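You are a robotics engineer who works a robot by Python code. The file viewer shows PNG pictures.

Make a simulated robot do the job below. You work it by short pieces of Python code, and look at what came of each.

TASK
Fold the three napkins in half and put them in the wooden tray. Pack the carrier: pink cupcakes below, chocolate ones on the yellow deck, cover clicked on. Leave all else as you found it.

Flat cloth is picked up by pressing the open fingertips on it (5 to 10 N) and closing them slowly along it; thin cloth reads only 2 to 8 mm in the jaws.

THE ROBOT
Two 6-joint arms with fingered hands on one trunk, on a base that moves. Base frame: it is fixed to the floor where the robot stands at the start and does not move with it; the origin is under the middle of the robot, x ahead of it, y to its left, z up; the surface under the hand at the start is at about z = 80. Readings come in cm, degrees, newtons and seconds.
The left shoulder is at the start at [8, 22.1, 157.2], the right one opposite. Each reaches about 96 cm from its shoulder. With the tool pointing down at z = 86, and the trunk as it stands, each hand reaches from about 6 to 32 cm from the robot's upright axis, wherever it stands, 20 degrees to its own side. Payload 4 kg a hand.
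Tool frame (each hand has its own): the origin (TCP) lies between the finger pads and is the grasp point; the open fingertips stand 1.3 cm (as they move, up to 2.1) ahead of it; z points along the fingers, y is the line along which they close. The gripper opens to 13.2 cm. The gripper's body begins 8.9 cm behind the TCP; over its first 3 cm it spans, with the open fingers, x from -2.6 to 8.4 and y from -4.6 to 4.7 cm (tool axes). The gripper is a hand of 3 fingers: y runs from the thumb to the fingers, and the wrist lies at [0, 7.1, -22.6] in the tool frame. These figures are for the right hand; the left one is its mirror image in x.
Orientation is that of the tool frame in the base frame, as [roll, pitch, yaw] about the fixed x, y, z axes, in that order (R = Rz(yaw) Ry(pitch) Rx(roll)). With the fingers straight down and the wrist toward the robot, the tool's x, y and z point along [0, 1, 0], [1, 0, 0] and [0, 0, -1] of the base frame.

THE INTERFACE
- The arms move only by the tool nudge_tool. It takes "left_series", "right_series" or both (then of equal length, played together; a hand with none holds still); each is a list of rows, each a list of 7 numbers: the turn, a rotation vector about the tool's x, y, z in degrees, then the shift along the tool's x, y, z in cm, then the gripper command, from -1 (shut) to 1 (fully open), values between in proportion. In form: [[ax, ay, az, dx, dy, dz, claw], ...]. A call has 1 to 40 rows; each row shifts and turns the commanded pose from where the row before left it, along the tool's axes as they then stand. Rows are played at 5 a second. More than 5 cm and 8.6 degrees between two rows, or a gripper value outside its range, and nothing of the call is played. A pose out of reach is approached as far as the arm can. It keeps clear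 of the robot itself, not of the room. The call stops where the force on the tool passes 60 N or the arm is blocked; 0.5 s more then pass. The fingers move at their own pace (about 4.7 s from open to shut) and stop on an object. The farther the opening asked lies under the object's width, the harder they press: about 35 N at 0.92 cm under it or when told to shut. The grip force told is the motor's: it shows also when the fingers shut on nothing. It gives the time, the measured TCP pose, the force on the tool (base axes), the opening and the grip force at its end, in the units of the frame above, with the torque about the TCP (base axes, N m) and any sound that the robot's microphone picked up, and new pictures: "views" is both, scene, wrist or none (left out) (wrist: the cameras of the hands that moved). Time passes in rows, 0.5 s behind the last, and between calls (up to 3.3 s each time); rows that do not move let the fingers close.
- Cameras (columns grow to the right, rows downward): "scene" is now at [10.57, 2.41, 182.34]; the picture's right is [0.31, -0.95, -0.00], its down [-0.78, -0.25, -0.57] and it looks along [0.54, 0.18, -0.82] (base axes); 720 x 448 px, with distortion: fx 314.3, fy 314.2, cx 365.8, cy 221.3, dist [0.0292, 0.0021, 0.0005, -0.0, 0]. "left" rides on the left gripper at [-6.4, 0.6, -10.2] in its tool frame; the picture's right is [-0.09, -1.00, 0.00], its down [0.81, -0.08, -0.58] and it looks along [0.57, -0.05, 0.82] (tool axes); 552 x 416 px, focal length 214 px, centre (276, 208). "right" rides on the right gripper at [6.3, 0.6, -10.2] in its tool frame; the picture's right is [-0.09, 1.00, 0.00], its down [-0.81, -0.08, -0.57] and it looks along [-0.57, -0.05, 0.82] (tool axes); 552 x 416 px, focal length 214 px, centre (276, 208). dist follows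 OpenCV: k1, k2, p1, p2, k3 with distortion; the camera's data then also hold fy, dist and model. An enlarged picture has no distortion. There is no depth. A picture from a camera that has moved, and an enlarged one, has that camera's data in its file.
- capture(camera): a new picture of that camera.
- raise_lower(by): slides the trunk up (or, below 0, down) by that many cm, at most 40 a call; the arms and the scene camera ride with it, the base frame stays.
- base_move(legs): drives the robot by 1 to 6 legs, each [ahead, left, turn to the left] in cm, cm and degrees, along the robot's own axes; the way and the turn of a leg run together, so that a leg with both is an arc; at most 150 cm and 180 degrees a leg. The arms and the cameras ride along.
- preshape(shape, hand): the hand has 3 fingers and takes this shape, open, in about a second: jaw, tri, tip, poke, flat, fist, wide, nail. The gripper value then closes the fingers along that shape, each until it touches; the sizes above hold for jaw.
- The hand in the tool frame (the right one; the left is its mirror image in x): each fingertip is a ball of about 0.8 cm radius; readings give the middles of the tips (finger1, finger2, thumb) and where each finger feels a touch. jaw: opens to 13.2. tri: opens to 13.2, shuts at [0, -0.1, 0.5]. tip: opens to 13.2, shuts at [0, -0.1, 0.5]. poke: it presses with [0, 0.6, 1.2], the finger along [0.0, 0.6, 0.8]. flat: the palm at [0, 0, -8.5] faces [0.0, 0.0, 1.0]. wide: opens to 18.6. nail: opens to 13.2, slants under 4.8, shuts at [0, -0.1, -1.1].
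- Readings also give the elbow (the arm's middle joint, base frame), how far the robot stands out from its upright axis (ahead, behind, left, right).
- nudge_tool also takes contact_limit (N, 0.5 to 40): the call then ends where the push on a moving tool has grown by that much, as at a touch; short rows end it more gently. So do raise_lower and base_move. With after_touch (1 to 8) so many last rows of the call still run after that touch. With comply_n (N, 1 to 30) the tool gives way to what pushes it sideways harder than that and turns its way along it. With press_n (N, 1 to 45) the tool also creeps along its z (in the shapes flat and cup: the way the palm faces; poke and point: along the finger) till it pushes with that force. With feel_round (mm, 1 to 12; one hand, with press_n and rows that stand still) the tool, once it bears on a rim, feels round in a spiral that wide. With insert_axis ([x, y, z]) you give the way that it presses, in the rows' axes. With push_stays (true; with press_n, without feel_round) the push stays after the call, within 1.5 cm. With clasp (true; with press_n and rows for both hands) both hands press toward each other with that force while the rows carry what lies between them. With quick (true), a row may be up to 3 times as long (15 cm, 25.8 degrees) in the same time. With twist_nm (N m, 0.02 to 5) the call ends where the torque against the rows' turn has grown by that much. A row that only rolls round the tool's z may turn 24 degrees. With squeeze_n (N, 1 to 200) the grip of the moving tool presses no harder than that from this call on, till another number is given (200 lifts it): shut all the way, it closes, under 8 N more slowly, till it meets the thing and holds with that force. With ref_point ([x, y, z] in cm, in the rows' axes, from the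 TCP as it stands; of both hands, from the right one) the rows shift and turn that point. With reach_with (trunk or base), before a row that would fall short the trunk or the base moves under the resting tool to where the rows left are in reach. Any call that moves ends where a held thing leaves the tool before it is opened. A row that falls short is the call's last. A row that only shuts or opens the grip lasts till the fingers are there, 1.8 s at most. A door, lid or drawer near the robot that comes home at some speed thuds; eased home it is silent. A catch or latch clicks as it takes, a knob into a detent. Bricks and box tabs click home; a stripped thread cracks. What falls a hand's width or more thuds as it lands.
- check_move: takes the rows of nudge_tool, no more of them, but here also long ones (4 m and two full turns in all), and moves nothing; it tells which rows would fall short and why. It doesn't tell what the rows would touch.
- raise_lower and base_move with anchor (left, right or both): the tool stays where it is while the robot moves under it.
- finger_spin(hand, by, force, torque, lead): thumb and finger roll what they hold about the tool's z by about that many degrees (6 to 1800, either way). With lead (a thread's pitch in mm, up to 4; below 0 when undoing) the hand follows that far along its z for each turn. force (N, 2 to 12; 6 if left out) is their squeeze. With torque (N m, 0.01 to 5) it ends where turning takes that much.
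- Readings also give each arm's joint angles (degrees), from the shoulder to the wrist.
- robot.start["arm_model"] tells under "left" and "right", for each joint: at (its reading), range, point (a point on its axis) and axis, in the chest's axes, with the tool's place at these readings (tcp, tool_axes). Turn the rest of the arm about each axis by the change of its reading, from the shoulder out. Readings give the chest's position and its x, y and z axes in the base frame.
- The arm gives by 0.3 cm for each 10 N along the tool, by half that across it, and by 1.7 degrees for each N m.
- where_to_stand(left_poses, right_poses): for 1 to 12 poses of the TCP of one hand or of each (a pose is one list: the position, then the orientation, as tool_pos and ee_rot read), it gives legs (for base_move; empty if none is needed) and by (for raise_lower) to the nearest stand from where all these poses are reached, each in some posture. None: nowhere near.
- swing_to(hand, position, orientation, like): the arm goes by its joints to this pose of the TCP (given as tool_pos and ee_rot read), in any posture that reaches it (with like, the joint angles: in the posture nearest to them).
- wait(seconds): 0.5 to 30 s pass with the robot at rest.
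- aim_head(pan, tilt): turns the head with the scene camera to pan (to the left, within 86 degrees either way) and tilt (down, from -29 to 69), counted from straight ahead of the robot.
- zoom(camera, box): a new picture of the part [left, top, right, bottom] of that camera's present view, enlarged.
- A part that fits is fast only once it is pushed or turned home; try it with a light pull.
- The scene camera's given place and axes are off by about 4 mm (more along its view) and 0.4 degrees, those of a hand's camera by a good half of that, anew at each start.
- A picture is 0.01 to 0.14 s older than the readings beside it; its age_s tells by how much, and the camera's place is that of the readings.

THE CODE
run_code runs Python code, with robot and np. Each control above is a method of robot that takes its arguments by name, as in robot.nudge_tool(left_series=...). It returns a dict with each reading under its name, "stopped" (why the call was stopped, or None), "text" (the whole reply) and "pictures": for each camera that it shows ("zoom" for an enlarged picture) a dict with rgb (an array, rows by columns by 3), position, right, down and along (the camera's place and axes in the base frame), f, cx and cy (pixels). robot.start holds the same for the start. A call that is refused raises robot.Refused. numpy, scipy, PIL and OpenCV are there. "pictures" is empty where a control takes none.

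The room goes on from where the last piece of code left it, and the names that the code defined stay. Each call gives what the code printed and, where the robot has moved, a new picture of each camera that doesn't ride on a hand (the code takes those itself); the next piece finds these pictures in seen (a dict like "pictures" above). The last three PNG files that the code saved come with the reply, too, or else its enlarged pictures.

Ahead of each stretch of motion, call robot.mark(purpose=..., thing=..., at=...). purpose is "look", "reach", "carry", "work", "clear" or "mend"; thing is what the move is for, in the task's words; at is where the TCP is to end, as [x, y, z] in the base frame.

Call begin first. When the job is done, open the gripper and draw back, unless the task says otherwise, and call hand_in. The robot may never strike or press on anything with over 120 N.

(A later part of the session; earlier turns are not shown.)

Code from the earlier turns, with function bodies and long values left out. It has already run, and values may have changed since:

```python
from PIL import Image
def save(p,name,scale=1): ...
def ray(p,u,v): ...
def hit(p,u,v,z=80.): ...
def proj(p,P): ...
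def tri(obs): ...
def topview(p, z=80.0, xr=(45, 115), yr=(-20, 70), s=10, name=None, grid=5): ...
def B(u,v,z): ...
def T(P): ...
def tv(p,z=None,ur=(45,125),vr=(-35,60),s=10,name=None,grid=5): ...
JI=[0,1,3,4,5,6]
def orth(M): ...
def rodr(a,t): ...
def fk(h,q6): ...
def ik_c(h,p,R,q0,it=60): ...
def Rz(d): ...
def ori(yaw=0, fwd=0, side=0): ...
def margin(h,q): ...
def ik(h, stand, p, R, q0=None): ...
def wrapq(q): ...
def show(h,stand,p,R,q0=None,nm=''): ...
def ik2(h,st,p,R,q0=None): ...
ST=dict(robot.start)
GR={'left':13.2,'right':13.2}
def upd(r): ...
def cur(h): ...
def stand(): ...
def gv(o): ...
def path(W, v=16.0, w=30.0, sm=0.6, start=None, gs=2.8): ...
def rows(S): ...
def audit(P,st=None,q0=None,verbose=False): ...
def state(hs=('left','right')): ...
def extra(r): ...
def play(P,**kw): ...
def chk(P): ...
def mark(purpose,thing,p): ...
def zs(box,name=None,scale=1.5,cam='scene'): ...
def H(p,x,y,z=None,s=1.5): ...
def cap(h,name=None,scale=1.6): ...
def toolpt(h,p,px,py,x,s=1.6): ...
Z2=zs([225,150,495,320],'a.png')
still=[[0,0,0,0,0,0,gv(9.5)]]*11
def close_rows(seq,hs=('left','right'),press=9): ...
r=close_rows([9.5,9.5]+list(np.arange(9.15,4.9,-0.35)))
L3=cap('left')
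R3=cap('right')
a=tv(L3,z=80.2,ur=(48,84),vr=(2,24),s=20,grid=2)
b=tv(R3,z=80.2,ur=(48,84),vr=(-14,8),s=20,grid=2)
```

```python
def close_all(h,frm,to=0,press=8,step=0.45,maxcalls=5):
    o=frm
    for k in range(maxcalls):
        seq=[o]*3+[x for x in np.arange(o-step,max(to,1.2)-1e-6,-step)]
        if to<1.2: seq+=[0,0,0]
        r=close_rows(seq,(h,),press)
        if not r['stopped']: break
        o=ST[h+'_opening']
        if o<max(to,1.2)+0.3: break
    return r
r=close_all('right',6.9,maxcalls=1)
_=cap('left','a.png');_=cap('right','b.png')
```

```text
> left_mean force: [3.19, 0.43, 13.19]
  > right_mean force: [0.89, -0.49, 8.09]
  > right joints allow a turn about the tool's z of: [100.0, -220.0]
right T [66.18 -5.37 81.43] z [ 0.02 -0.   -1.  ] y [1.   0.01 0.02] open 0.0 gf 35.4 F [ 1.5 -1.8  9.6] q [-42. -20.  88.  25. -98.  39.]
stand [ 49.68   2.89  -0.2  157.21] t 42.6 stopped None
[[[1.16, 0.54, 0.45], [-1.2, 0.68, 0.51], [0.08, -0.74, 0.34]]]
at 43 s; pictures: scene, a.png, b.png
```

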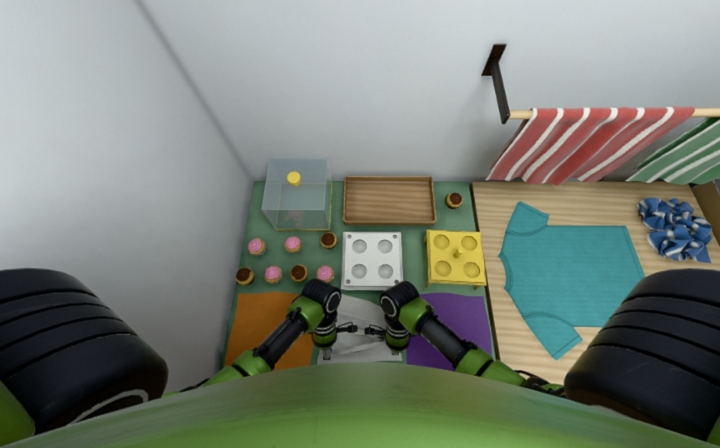

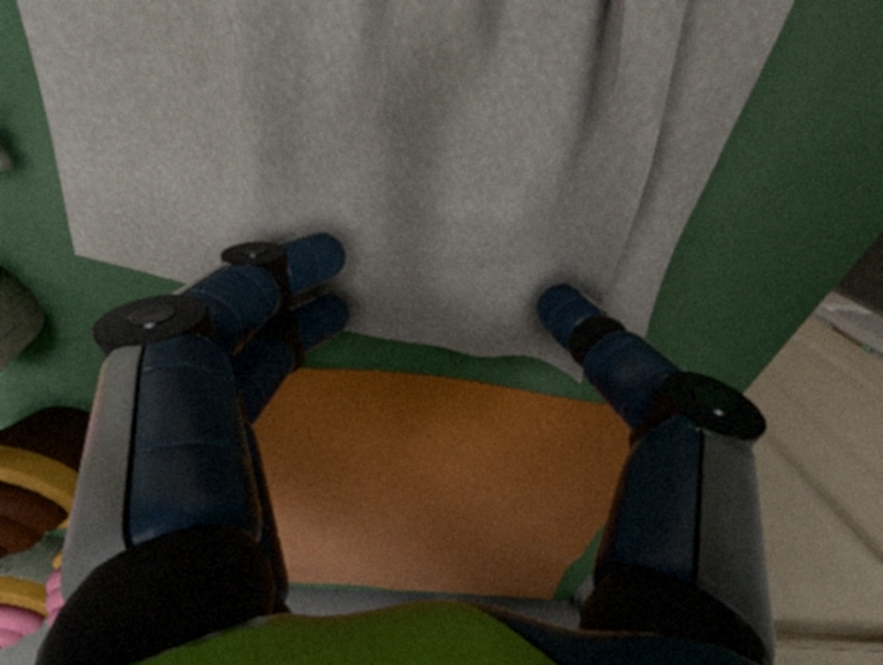

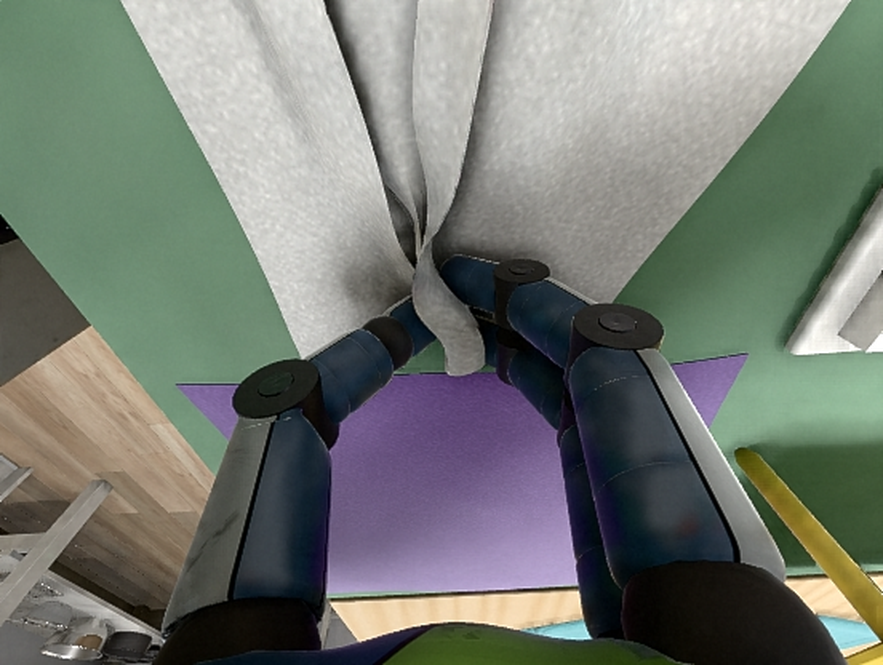

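```python
r=close_all('left',6.0,to=3.6,press=7,maxcalls=1)
_=cap('left','a.png');_=zs([300,280,420,370],'b.png')
```

```text
> left_mean force: [1.62, 0.13, 5.64]
  > right_mean force: [1.78, -1.24, 9.5]
  > left joints allow a turn about the tool's z of: [220.0, -110.0]
  > stopped in row 6 (left hand): the held thing left the tool; the commanded pose is now the measured one
left T [66.66 13.6  81.45] z [ 0.02 -0.01 -1.  ] y [1.   0.   0.02] open 4.42 gf 0.1 F [ 2.8 -0.4  7.3] q [ -36.  -22.   89.   22. -100.   33.]
stand [ 49.71   2.94  -0.2  157.19] t 46.0 stopped stopped in row 6 (left hand): the held thing left the tool; the commanded pose is now the measured one
[[[-1.19, 3.18, 0.46], [1.21, 3.05, 0.45], [-0.04, -2.8, 0.3]]]
at 47 s; pictures: scene, a.png, b.png
```

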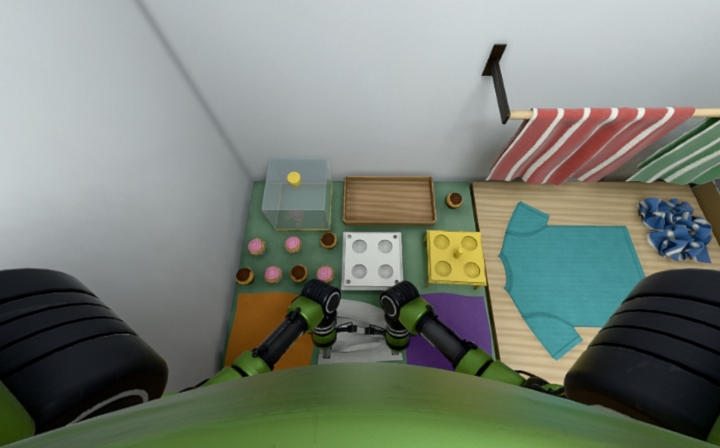

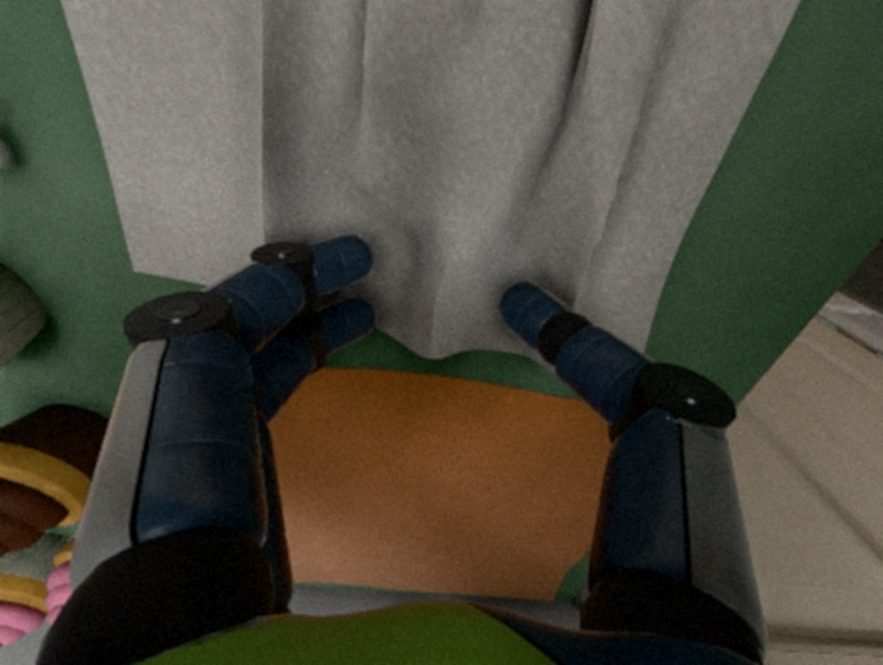

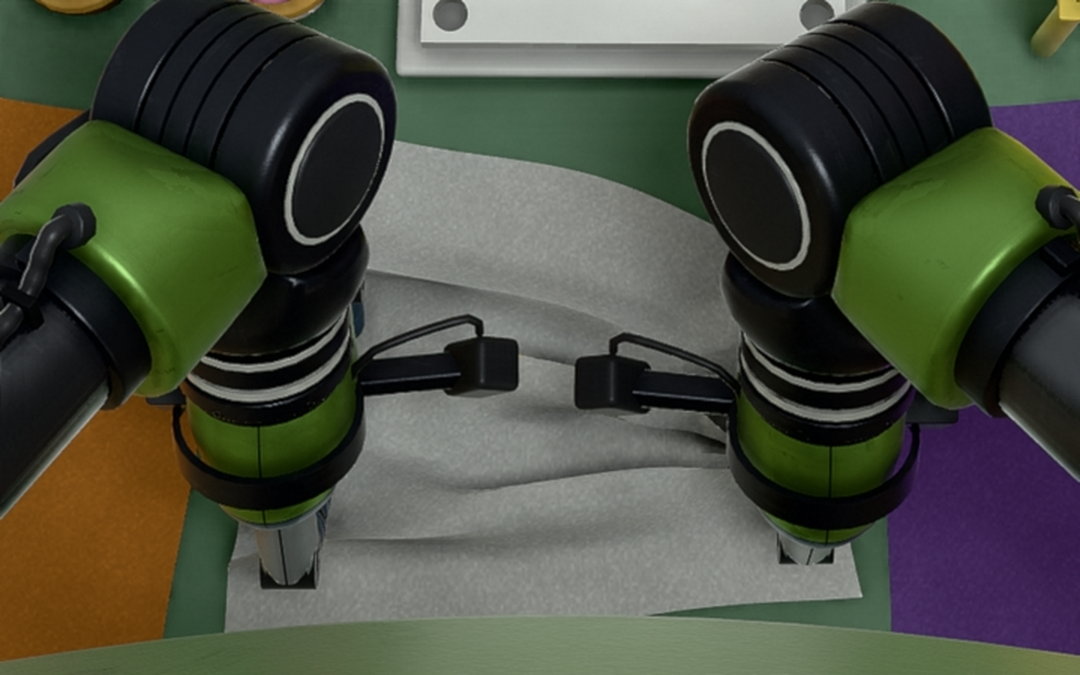

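```python
r=close_all('left',4.4,press=7,maxcalls=3)
_=cap('left','a.png');_=zs([300,280,420,370],'b.png')
```

```text
> left_mean force: [2.33, 0.25, 6.81]
  > right_mean force: [-0.78, 0.36, 1.58]
  > left joints allow a turn about the tool's z of: [220.0, -110.0]
left T [66.58 13.62 81.1 ] z [ 0.02 -0.01 -1.  ] y [1.   0.   0.02] open 0.9 gf 34.8 F [1.5 0.3 6.4] q [-36. -22.  88.  22. -99.  33.]
stand [ 49.69   2.94  -0.2  157.2 ] t 63.6 stopped None
[[[-1.27, 0.55, 0.18], [1.18, 0.62, 0.22], [0.0, -0.4, -0.1]]]
at 64 s; pictures: scene, a.png, b.png
```

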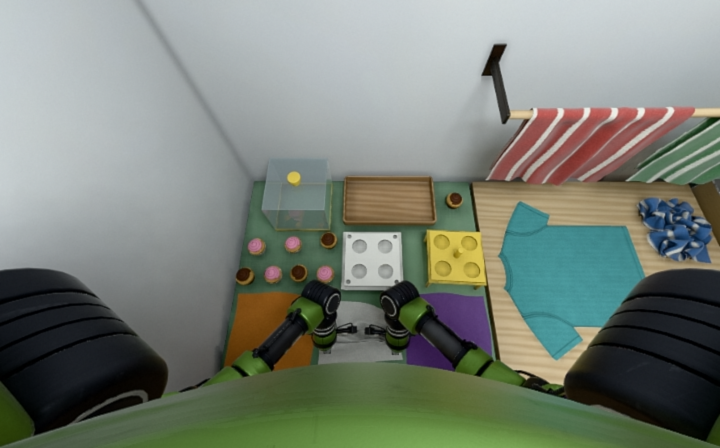

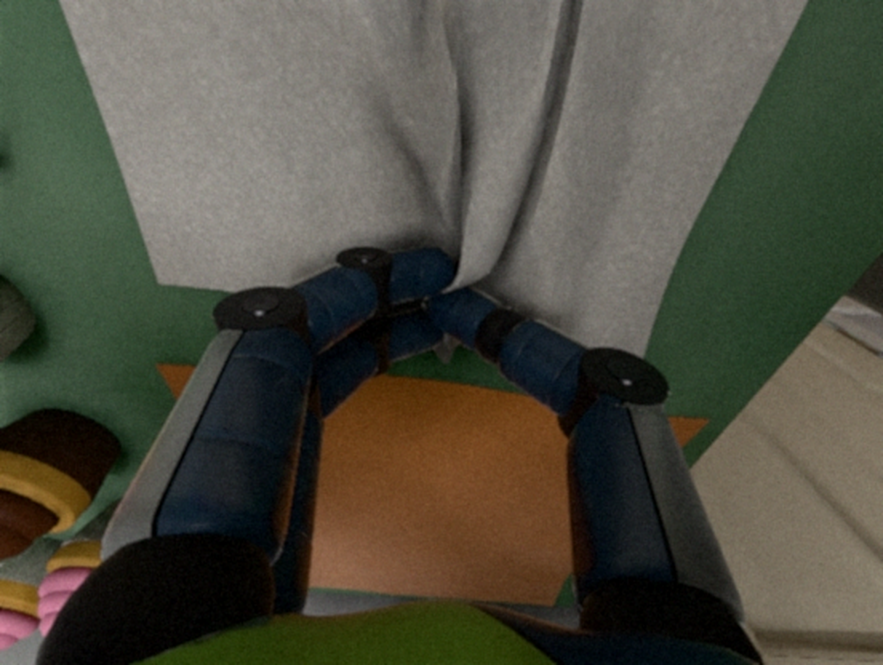

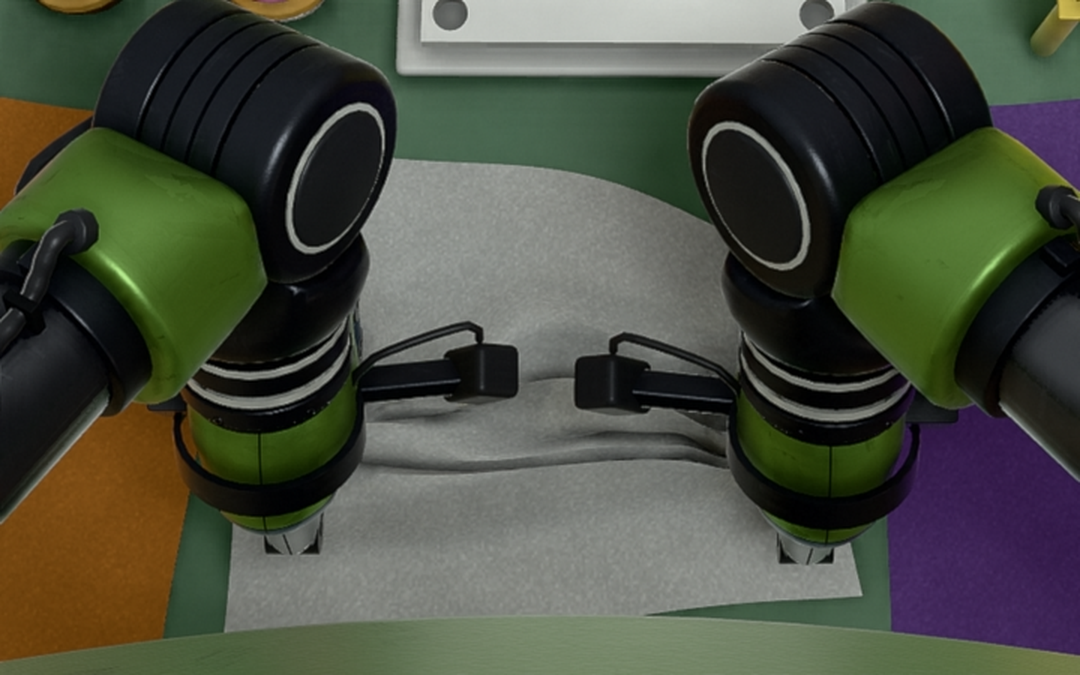

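```python
state()
L3=cap('left');R3=cap('right','a.png')
a=tv(L3,z=80.2,ur=(48,84),vr=(2,24),s=20,grid=2);b=tv(R3,z=80.2,ur=(48,84),vr=(-14,8),s=20,grid=2)
Image.fromarray(np.hstack([a,b])).save('c.png')
_=zs([200,100,380,250],'b.png',cam='right')
```

```text
left T [66.58 13.62 81.1 ] z [ 0.02 -0.01 -1.  ] y [1.   0.   0.02] open 0.9 gf 34.8 F [1.5 0.3 6.4] q [-36. -22.  88.  22. -99.  33.]
right T [66.19 -5.35 81.46] z [ 0.01 -0.   -1.  ] y [1.   0.01 0.01] open 0.0 gf 35.1 F [-0.5  0.9  1.4] q [-42. -20.  88.  25. -98.  39.]
stand [ 49.69   2.94  -0.2  157.2 ] t 63.6 stopped None
at 64 s; pictures: a.png, c.png, b.png
```

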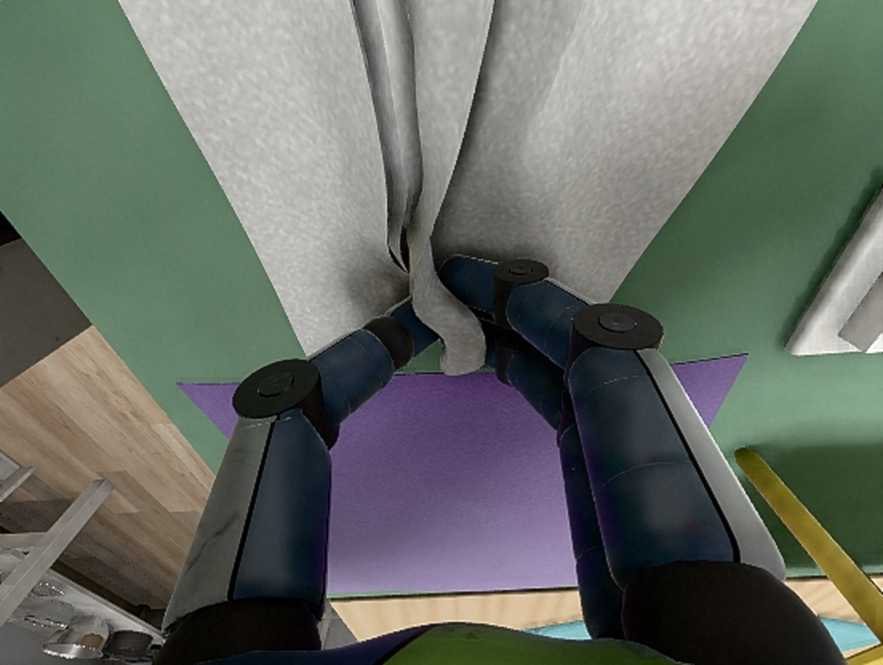

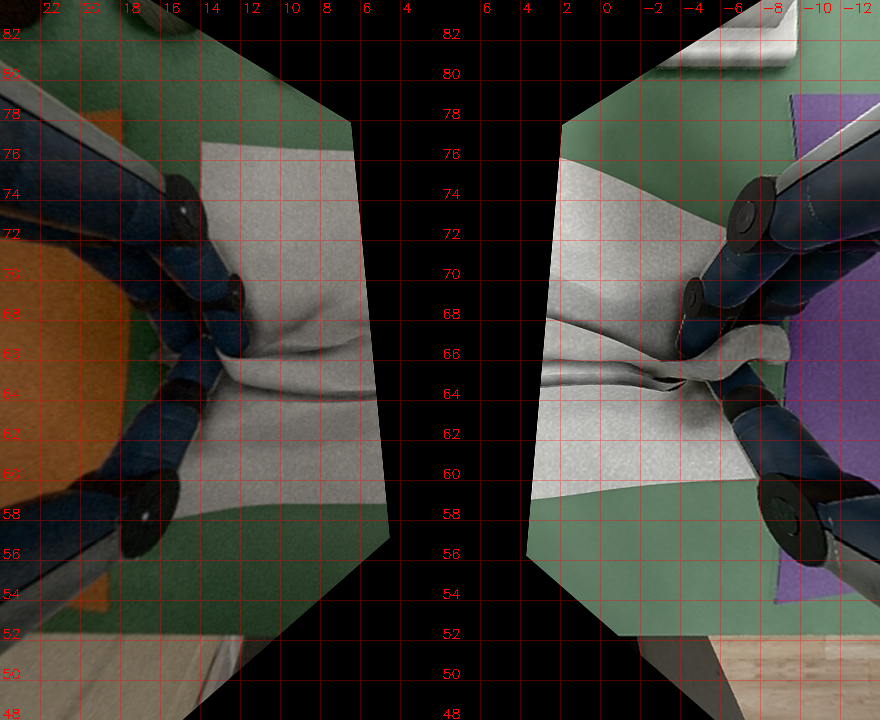

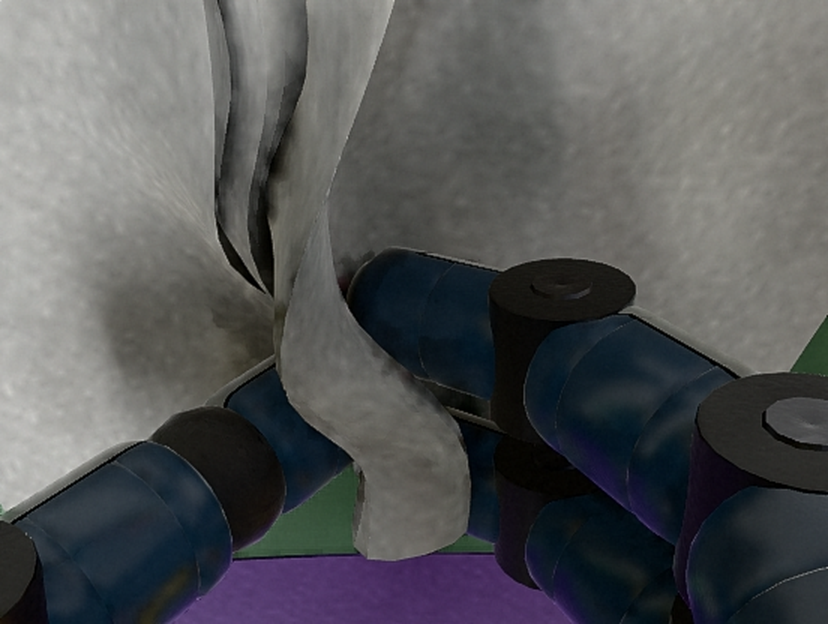

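```python
W={'left':[((66.6,13.5,88),ori(0,6),0,7),((70,13.4,96),ori(0,22),0,9)],'right':[((66.4,-5.3,86.5),ori(0,6),0,7),((70,-5.3,93),ori(0,22),0,9)]}
P=path(W); audit(P)
mark('work','white napkin',(70,13.4,96))
r=play(P)
_=cap('left','a.png');_=cap('right','b.png');_=zs([300,260,420,370],'c.png')
```

```text
left rows 13 margin (12, 'joint', 6, 'row', 7) err 0.0 arm max v 46.3 max u 80.3 elbow low 113 dq 4 q end [ -47.  -35.  123.   13. -101.   48.]
right rows 13 margin (15, 'joint', 6, 'row', 6) err 0.0 arm max v 1.7 max u 80.0 elbow low 113 dq 3 q end [-52. -31. 116.  14. -97.  52.]
  > left joints allow a turn about the tool's z of: [40.0, -90.0]
  > right joints allow a turn about the tool's z of: [80.0, -50.0]
left miss [-0.06  0.04 -0.27] deg 0.1
right miss [-0.05 -0.02 -0.01] deg 0.1
left T [69.94 13.44 95.73] z [ 0.38  0.   -0.93] y [0.93 0.   0.38] open 0.85 gf 35.1 F [-0.2 -0.3  0.4] q [ -48.  -35.  123.   14. -100.   49.]
right T [69.95 -5.32 92.99] z [ 0.38 -0.   -0.93] y [0.93 0.   0.38] open 0.0 gf 34.6 F [ 0.1 -0.   0.3] q [-53. -32. 117.  14. -96.  54.]
stand [ 49.67   2.94  -0.2  157.2 ] t 66.6 stopped None
at 68 s; pictures: scene, a.png, b.png, c.png
```

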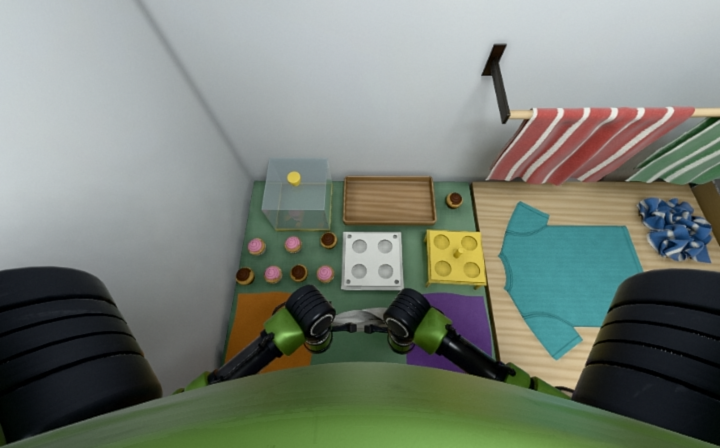

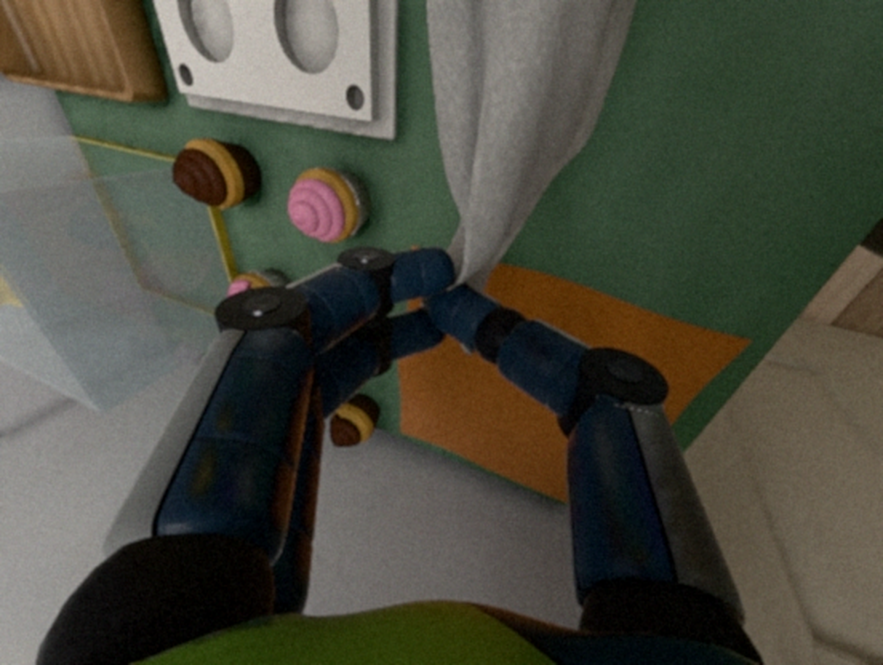

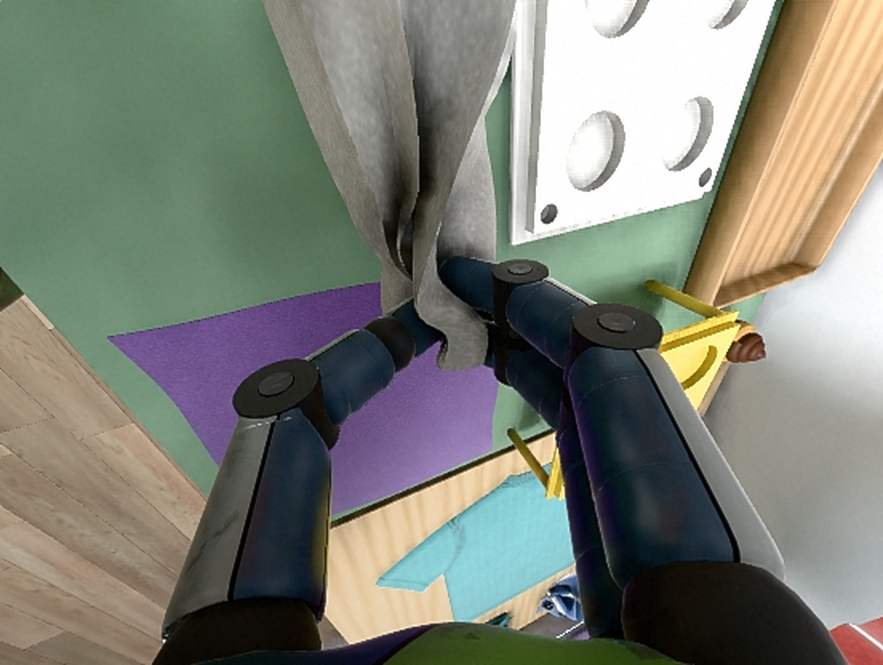

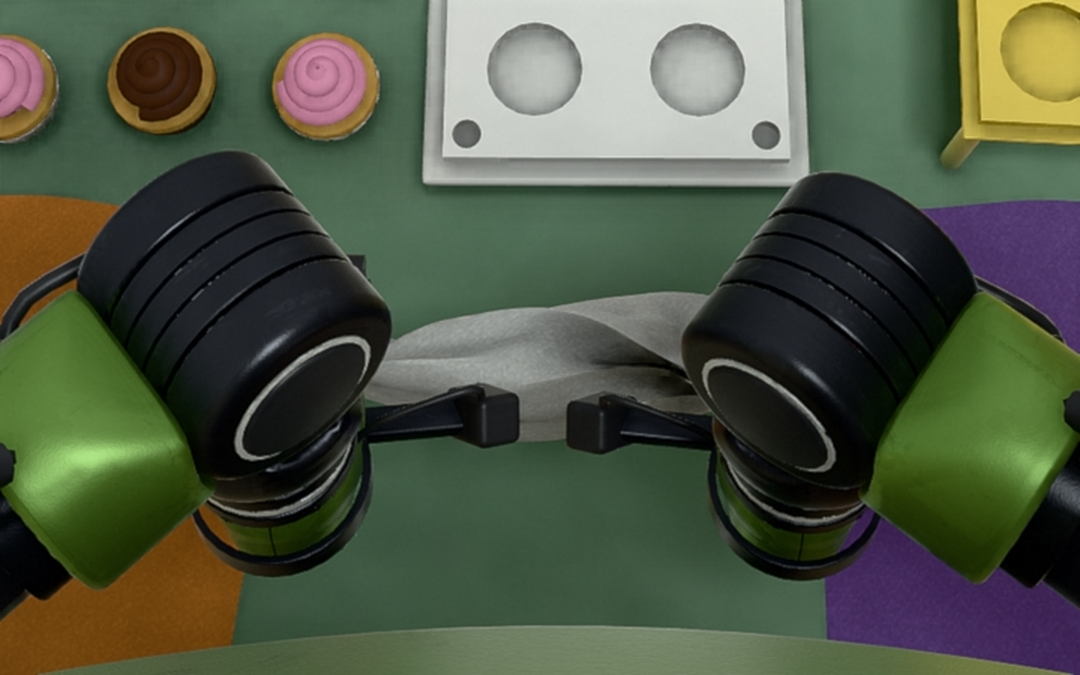

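```python
def audit_ok(P,st=None,vmax=45.5,mm=2):
    st=st or stand(); ok=True
    for h,S in P.items():
        q=np.array(ST[h+'_joint angles'])[JI]; v0=None
        for i,(p,R,g) in enumerate(S):
            q,e,pts=ik(h,st,p,R,q); v=max(pts[2][1]+8,pts[4][1]+6.5)
            if v0 is None: v0=v
            if e>0.3 or (i>0 and margin(h,q).min()<mm) or v>max(vmax,v0+0.05): ok=False
    c_=robot.check_move(**{h+'_series':rows(S)[:40] for h,S in P.items()})
    if 'every row is in reach' not in c_['text']: print(c_['text'].split('\n')[0][:400]); print(c_['text'].split('\n')[1][:400]); ok=False
    return ok
def go(W,purpose,thing,v=16.,w=30.,sm=0.6,vmax=45.5,force=False,**kw):
    P=path(W,v=v,w=w,sm=sm); audit(P)
    if audit_ok(P,vmax=vmax) or force:
        mark(purpose,thing,next(iter(P.values()))[-1][0]); return play(P,**kw)
    print('NOT PLAYED'); return None
W={'left':[((82,9.5,100),ori(0,36),0),((96,5,101),ori(0,38),0),((111,4.1,100),ori(0,34),0)],
   'right':[((82,-9.3,97),ori(0,36),0),((96,-13.8,98),ori(0,38),0),((111,-14.7,97),ori(0,34),0)]}
r=go(W,'carry','white napkin',v=14)
if r: L4=cap('left','a.png');R4=cap('right','b.png');Z4=zs([310,150,460,250],'c.png')
```

```text
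left rows 19 margin (11, 'joint', 6, 'row', 12) err 0.0 arm max v 46.3 max u 111.2 elbow low 112 dq 6 q end [ -24.   21.   74.    3. -100.   24.]
right rows 19 margin (15, 'joint', 6, 'row', 16) err 0.0 arm max v 1.7 max u 111.2 elbow low 112 dq 6 q end [ -6.  14.  78.   1. -99.   6.]
  > left joints allow a turn about the tool's z of: [200.0, -130.0]
  > right joints allow a turn about the tool's z of: [160.0, -170.0]
left miss [ 0.05 -0.15 -0.14] deg 0.3
right miss [-0.02  0.04  0.11] deg 0.3
left T [111.05   3.95  99.86] z [ 0.56  0.   -0.83] y [ 0.83 -0.    0.56] open 0.85 gf 34.8 F [-0.1 -0.3 -0.4] q [ -25.   20.   75.    2. -101.   25.]
right T [110.98 -14.66  97.11] z [ 0.56 -0.01 -0.83] y [ 0.83 -0.    0.56] open 0.0 gf 35.0 F [ 0.5 -0.5  0.3] q [ -6.  13.  81.   0. -99.   6.]
stand [ 50.06   2.87  -0.2  157.2 ] t 72.6 stopped None
at 73 s; pictures: scene, a.png, b.png, c.png
```

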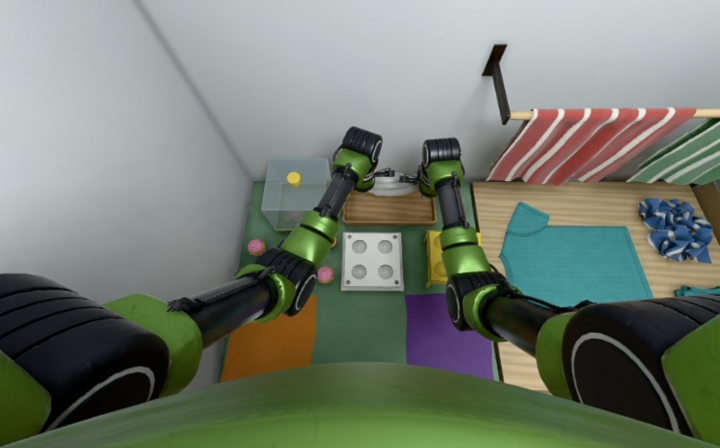

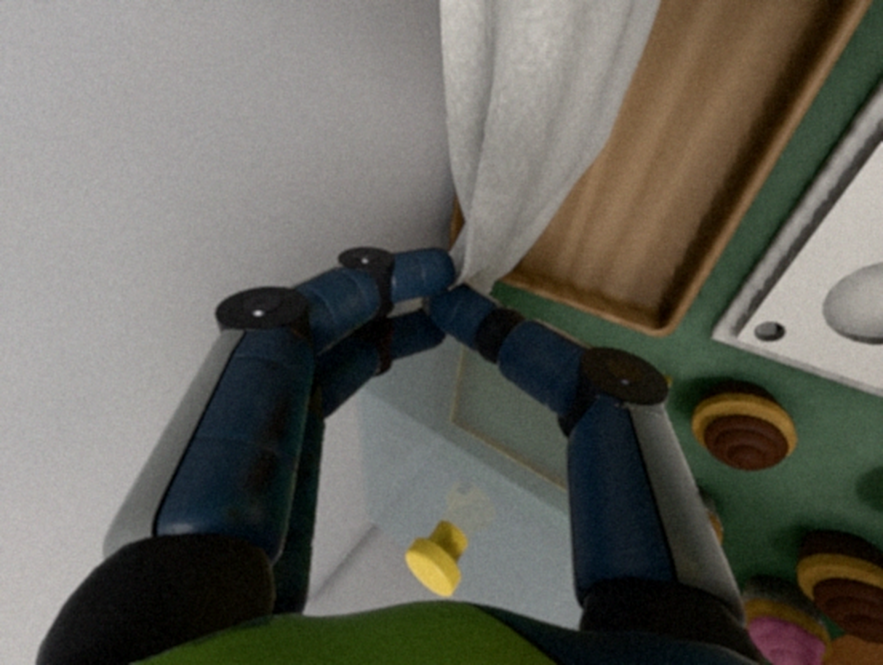

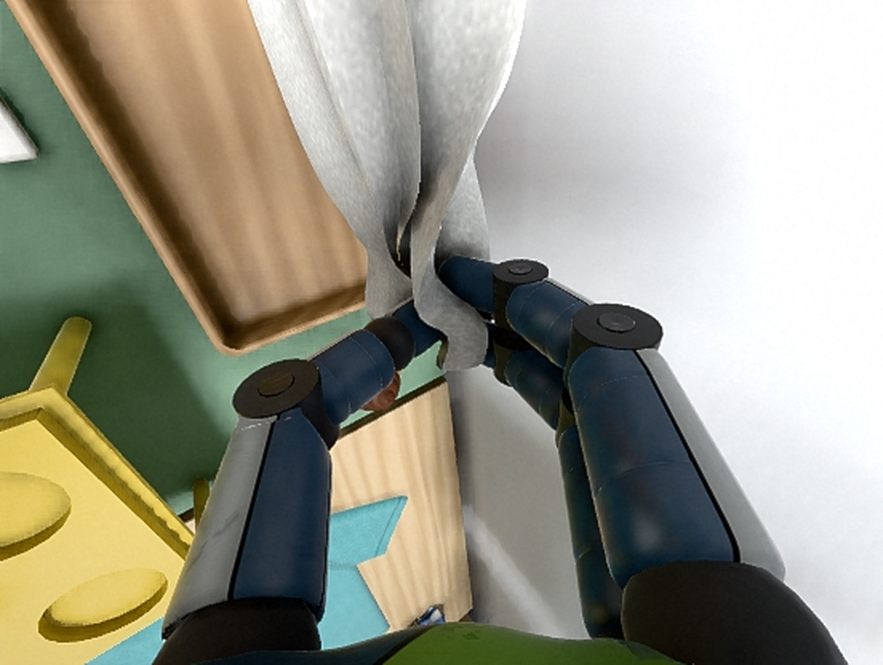

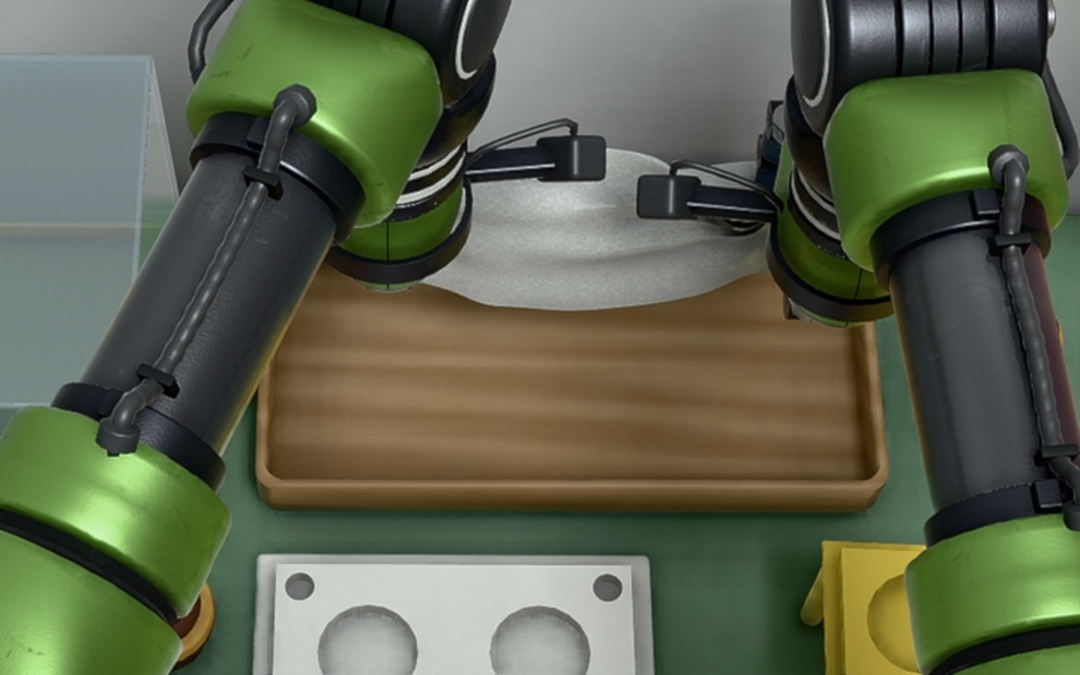

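```python
ZT=80.0
for zz in (82.8,83.3):
    print(zz,'L',H(L4,665,335,zz,1.6),'R',H(R4,232,355,zz,1.6),'S',H(Z4,260,487,zz),H(Z4,885,487,zz),'far',H(Z2,650,103,zz))
print('near bottom',H(Z4,560,510,80),H(Z2,650,298,80))
a=tv(L4,z=83,ur=(95,125),vr=(-4,16),s=20,grid=2);b=tv(R4,z=83,ur=(95,125),vr=(-26,-6),s=20,grid=2)
Image.fromarray(np.hstack([a,b])).save('c.png')
o,d=ray(Z4,560/1.5,310/1.5);o=T(o);d=T(d);print('bottom edge',[(o+d*(u-o[0])/d[0]).round(1) for u in (108,109,110,111)])
```

```text
82.8 L [102.73  10.28  82.8 ] R [103.12 -21.28  82.8 ] S [102.24  10.63  82.8 ] [102.28 -20.98  82.8 ] far [120.63  -4.96  82.8 ]
83.3 L [102.79  10.03  83.3 ] R [103.17 -20.99  83.3 ] S [102.02  10.59  83.3 ] [102.07 -20.86  83.3 ] far [120.31  -4.92  83.3 ]
near bottom [102.19  -4.72  80.  ] [102.31  -4.65  80.  ]
bottom edge [array([108. ,  -4.2,  90.9]), array([109. ,  -4.3,  89.1]), array([110. ,  -4.5,  87.2]), array([111. ,  -4.6,  85.4])]
at 73 s; pictures: c.png
```

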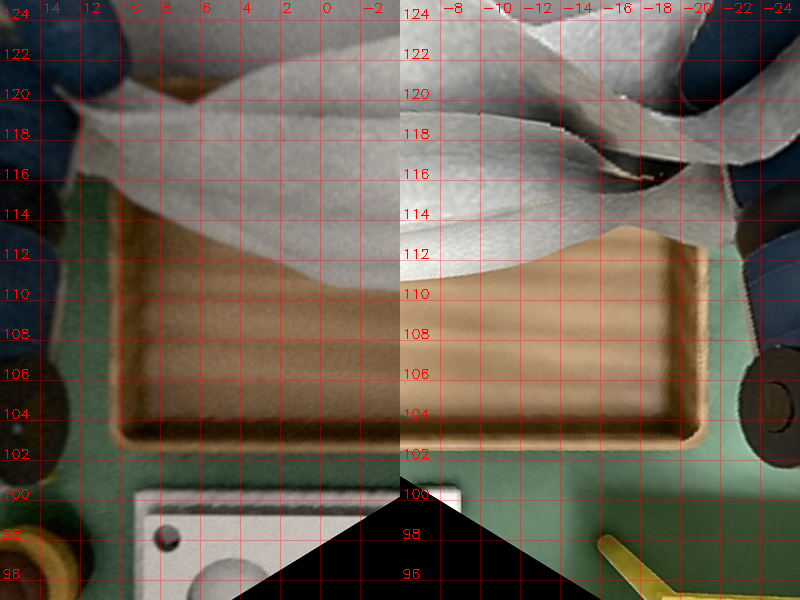

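```python
mark('carry','white napkin',(107.3,4.3,83.8))
r=upd(robot.raise_lower(by=-3.5)); extra(r); state()
W={'left':[((117,4.2,94.5),ori(0,34),0,9),((116.3,4.2,92.3),ori(0,33),0,7),((111,4.2,87),ori(0,26),0,7),((107.3,4.2,83.8),ori(0,20),0,6)],
   'right':[((117,-14.7,91.7),ori(0,34),0,9),((116.3,-14.7,89.5),ori(0,33),0,7),((112.3,-14.7,85.5),ori(0,28),0,7),((109.3,-14.7,83.2),ori(0,25),0,6)]}
r=go(W,'carry','white napkin')
if r: L4=cap('left','a.png');R4=cap('right','b.png');Z4=zs([320,160,450,245],'c.png')
```

```text
left T [111.09   3.98  96.41] z [ 0.56  0.   -0.83] y [ 0.83 -0.    0.56] open 0.85 gf 35.0 F [-0.4 -0.5  0.4] q [ -25.   20.   75.    2. -101.   25.]
right T [110.92 -14.64  93.62] z [ 0.56 -0.01 -0.83] y [ 0.83 -0.    0.56] open 0.0 gf 34.9 F [ 0.7 -1.2  0.7] q [ -6.  13.  81.   0. -99.   6.]
stand [ 50.02   2.87  -0.2  153.71] t 73.8 stopped None
left rows 18 margin (15, 'joint', 6, 'row', 0) err 0.0 arm max v 26.0 max u 117.0 elbow low 112 dq 5 q end [-23.  31.  38.   8. -87.  21.]
right rows 18 margin (16, 'joint', 6, 'row', 0) err 0.0 arm max v -7.5 max u 117.0 elbow low 110 dq 5 q end [ -6.  22.  51.   1. -88.   5.]
  > left joints allow a turn about the tool's z of: [190.0, -130.0]
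  > right joints allow a turn about the tool's z of: [160.0, -170.0]
left miss [-0.02 -0.15 -0.08] deg 0.2
right miss [ 0.09  0.04 -0.02] deg 0.4
left T [107.28   4.05  83.72] z [ 0.34  0.   -0.94] y [0.94 0.   0.34] open 0.8 gf 34.9 F [0.3 0.1 0.9] q [-24.  30.  40.   8. -88.  22.]
right T [109.39 -14.66  83.18] z [ 0.42  0.01 -0.91] y [ 0.91 -0.    0.42] open 0.0 gf 35.3 F [ 0.7 -0.4  0.5] q [ -5.  20.  54.   2. -89.   5.]
stand [ 50.1    2.87  -0.2  153.71] t 78.1 stopped None
at 78 s; pictures: scene, a.png, b.png, c.png
```

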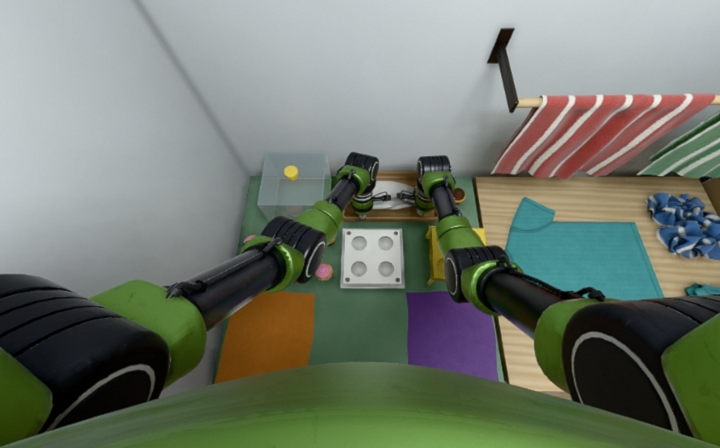

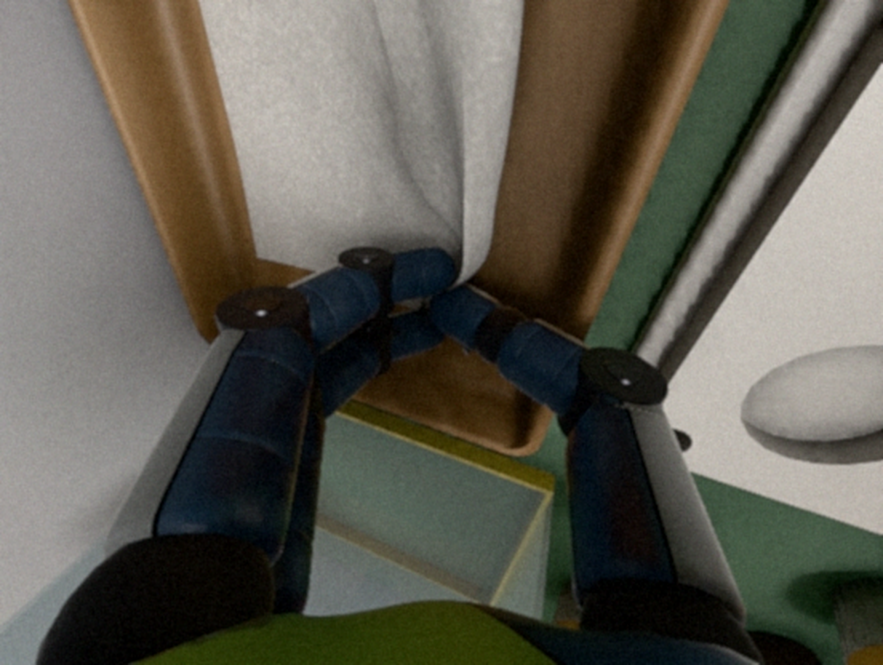

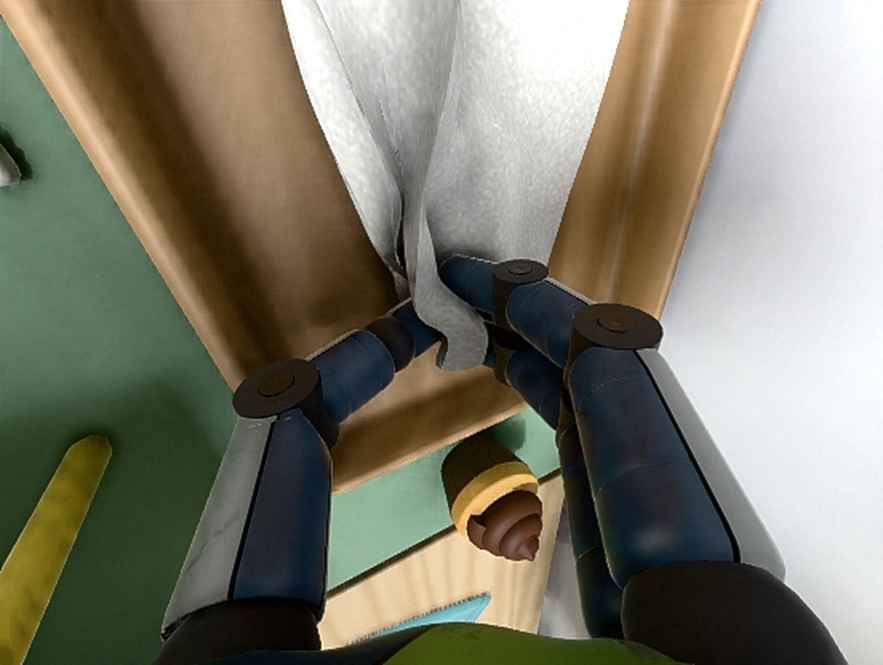

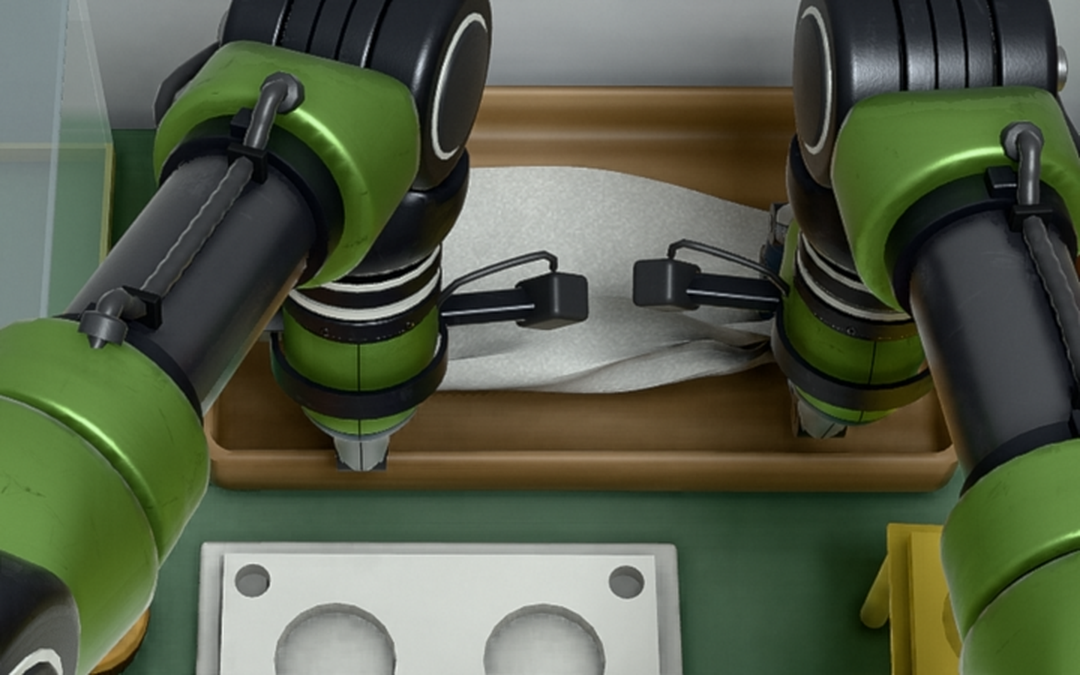

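```python
mark('clear','white napkin',(104,4,93))
oo=[[0,0,0,0,0,0,gv(2.6)]]
r=upd(robot.nudge_tool(left_series=oo,right_series=oo)); extra(r); GR.update(left=2.6,right=2.6)
W={'left':[((106.9,4.2,84.2),ori(0,15),2.6,4),((106.6,4.2,87.5),ori(0,18),4,8),((103,3,95),ori(0,30),6,14)],
   'right':[((106.9,-14.7,83.5),ori(0,12),2.6,4),((106.5,-14.7,87.5),ori(0,16),4,8),((105,-16,95),ori(0,30),6,14)]}
r=go(W,'clear','white napkin')
if r: L4=cap('left','a.png');R4=cap('right','b.png');Z4=zs([320,160,450,245],'c.png')
```

```text
> left_mean force: [1.65, 0.35, 1.35]
  > left_touch: [-, -, [0.0, -4.23, -1.19]]
  > right_mean force: [0.67, -0.27, 0.4]
  > left joints allow a turn about the tool's z of: [190.0, -130.0]
  > right joints allow a turn about the tool's z of: [160.0, -170.0]
left rows 12 margin (9, 'joint', 6, 'row', 12) err 0.0 arm max v 27.5 max u 114.5 elbow low 110 dq 10 q end [ -28.   12.   85.    5. -106.   30.]
right rows 12 margin (7, 'joint', 6, 'row', 12) err 0.0 arm max v -7.7 max u 115.5 elbow low 109 dq 9 q end [  -5.    6.   92.    1. -108.    5.]
  > left joints allow a turn about the tool's z of: [200.0, -130.0]
  > right joints allow a turn about the tool's z of: [160.0, -170.0]
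left miss [-0.15  0.04 -0.08] deg 0.2
right miss [ 0.04 -0.    0.03] deg 0.5
left T [102.85   3.04  94.92] z [ 0.5  -0.   -0.87] y [ 0.87 -0.    0.5 ] open 5.95 gf 0.2 F [-0.2 -0.5 -0.5] q [ -29.   11.   86.    5. -106.   30.]
right T [105.04 -16.    95.03] z [ 0.49 -0.   -0.87] y [0.87 0.   0.49] open 5.95 gf 0.2 F [ 0.4 -0.3  0.2] q [  -4.    6.   92.    0. -109.    5.]
stand [ 50.01   2.87  -0.2  153.71] t 82.4 stopped None
at 82 s; pictures: scene, a.png, b.png, c.png
```

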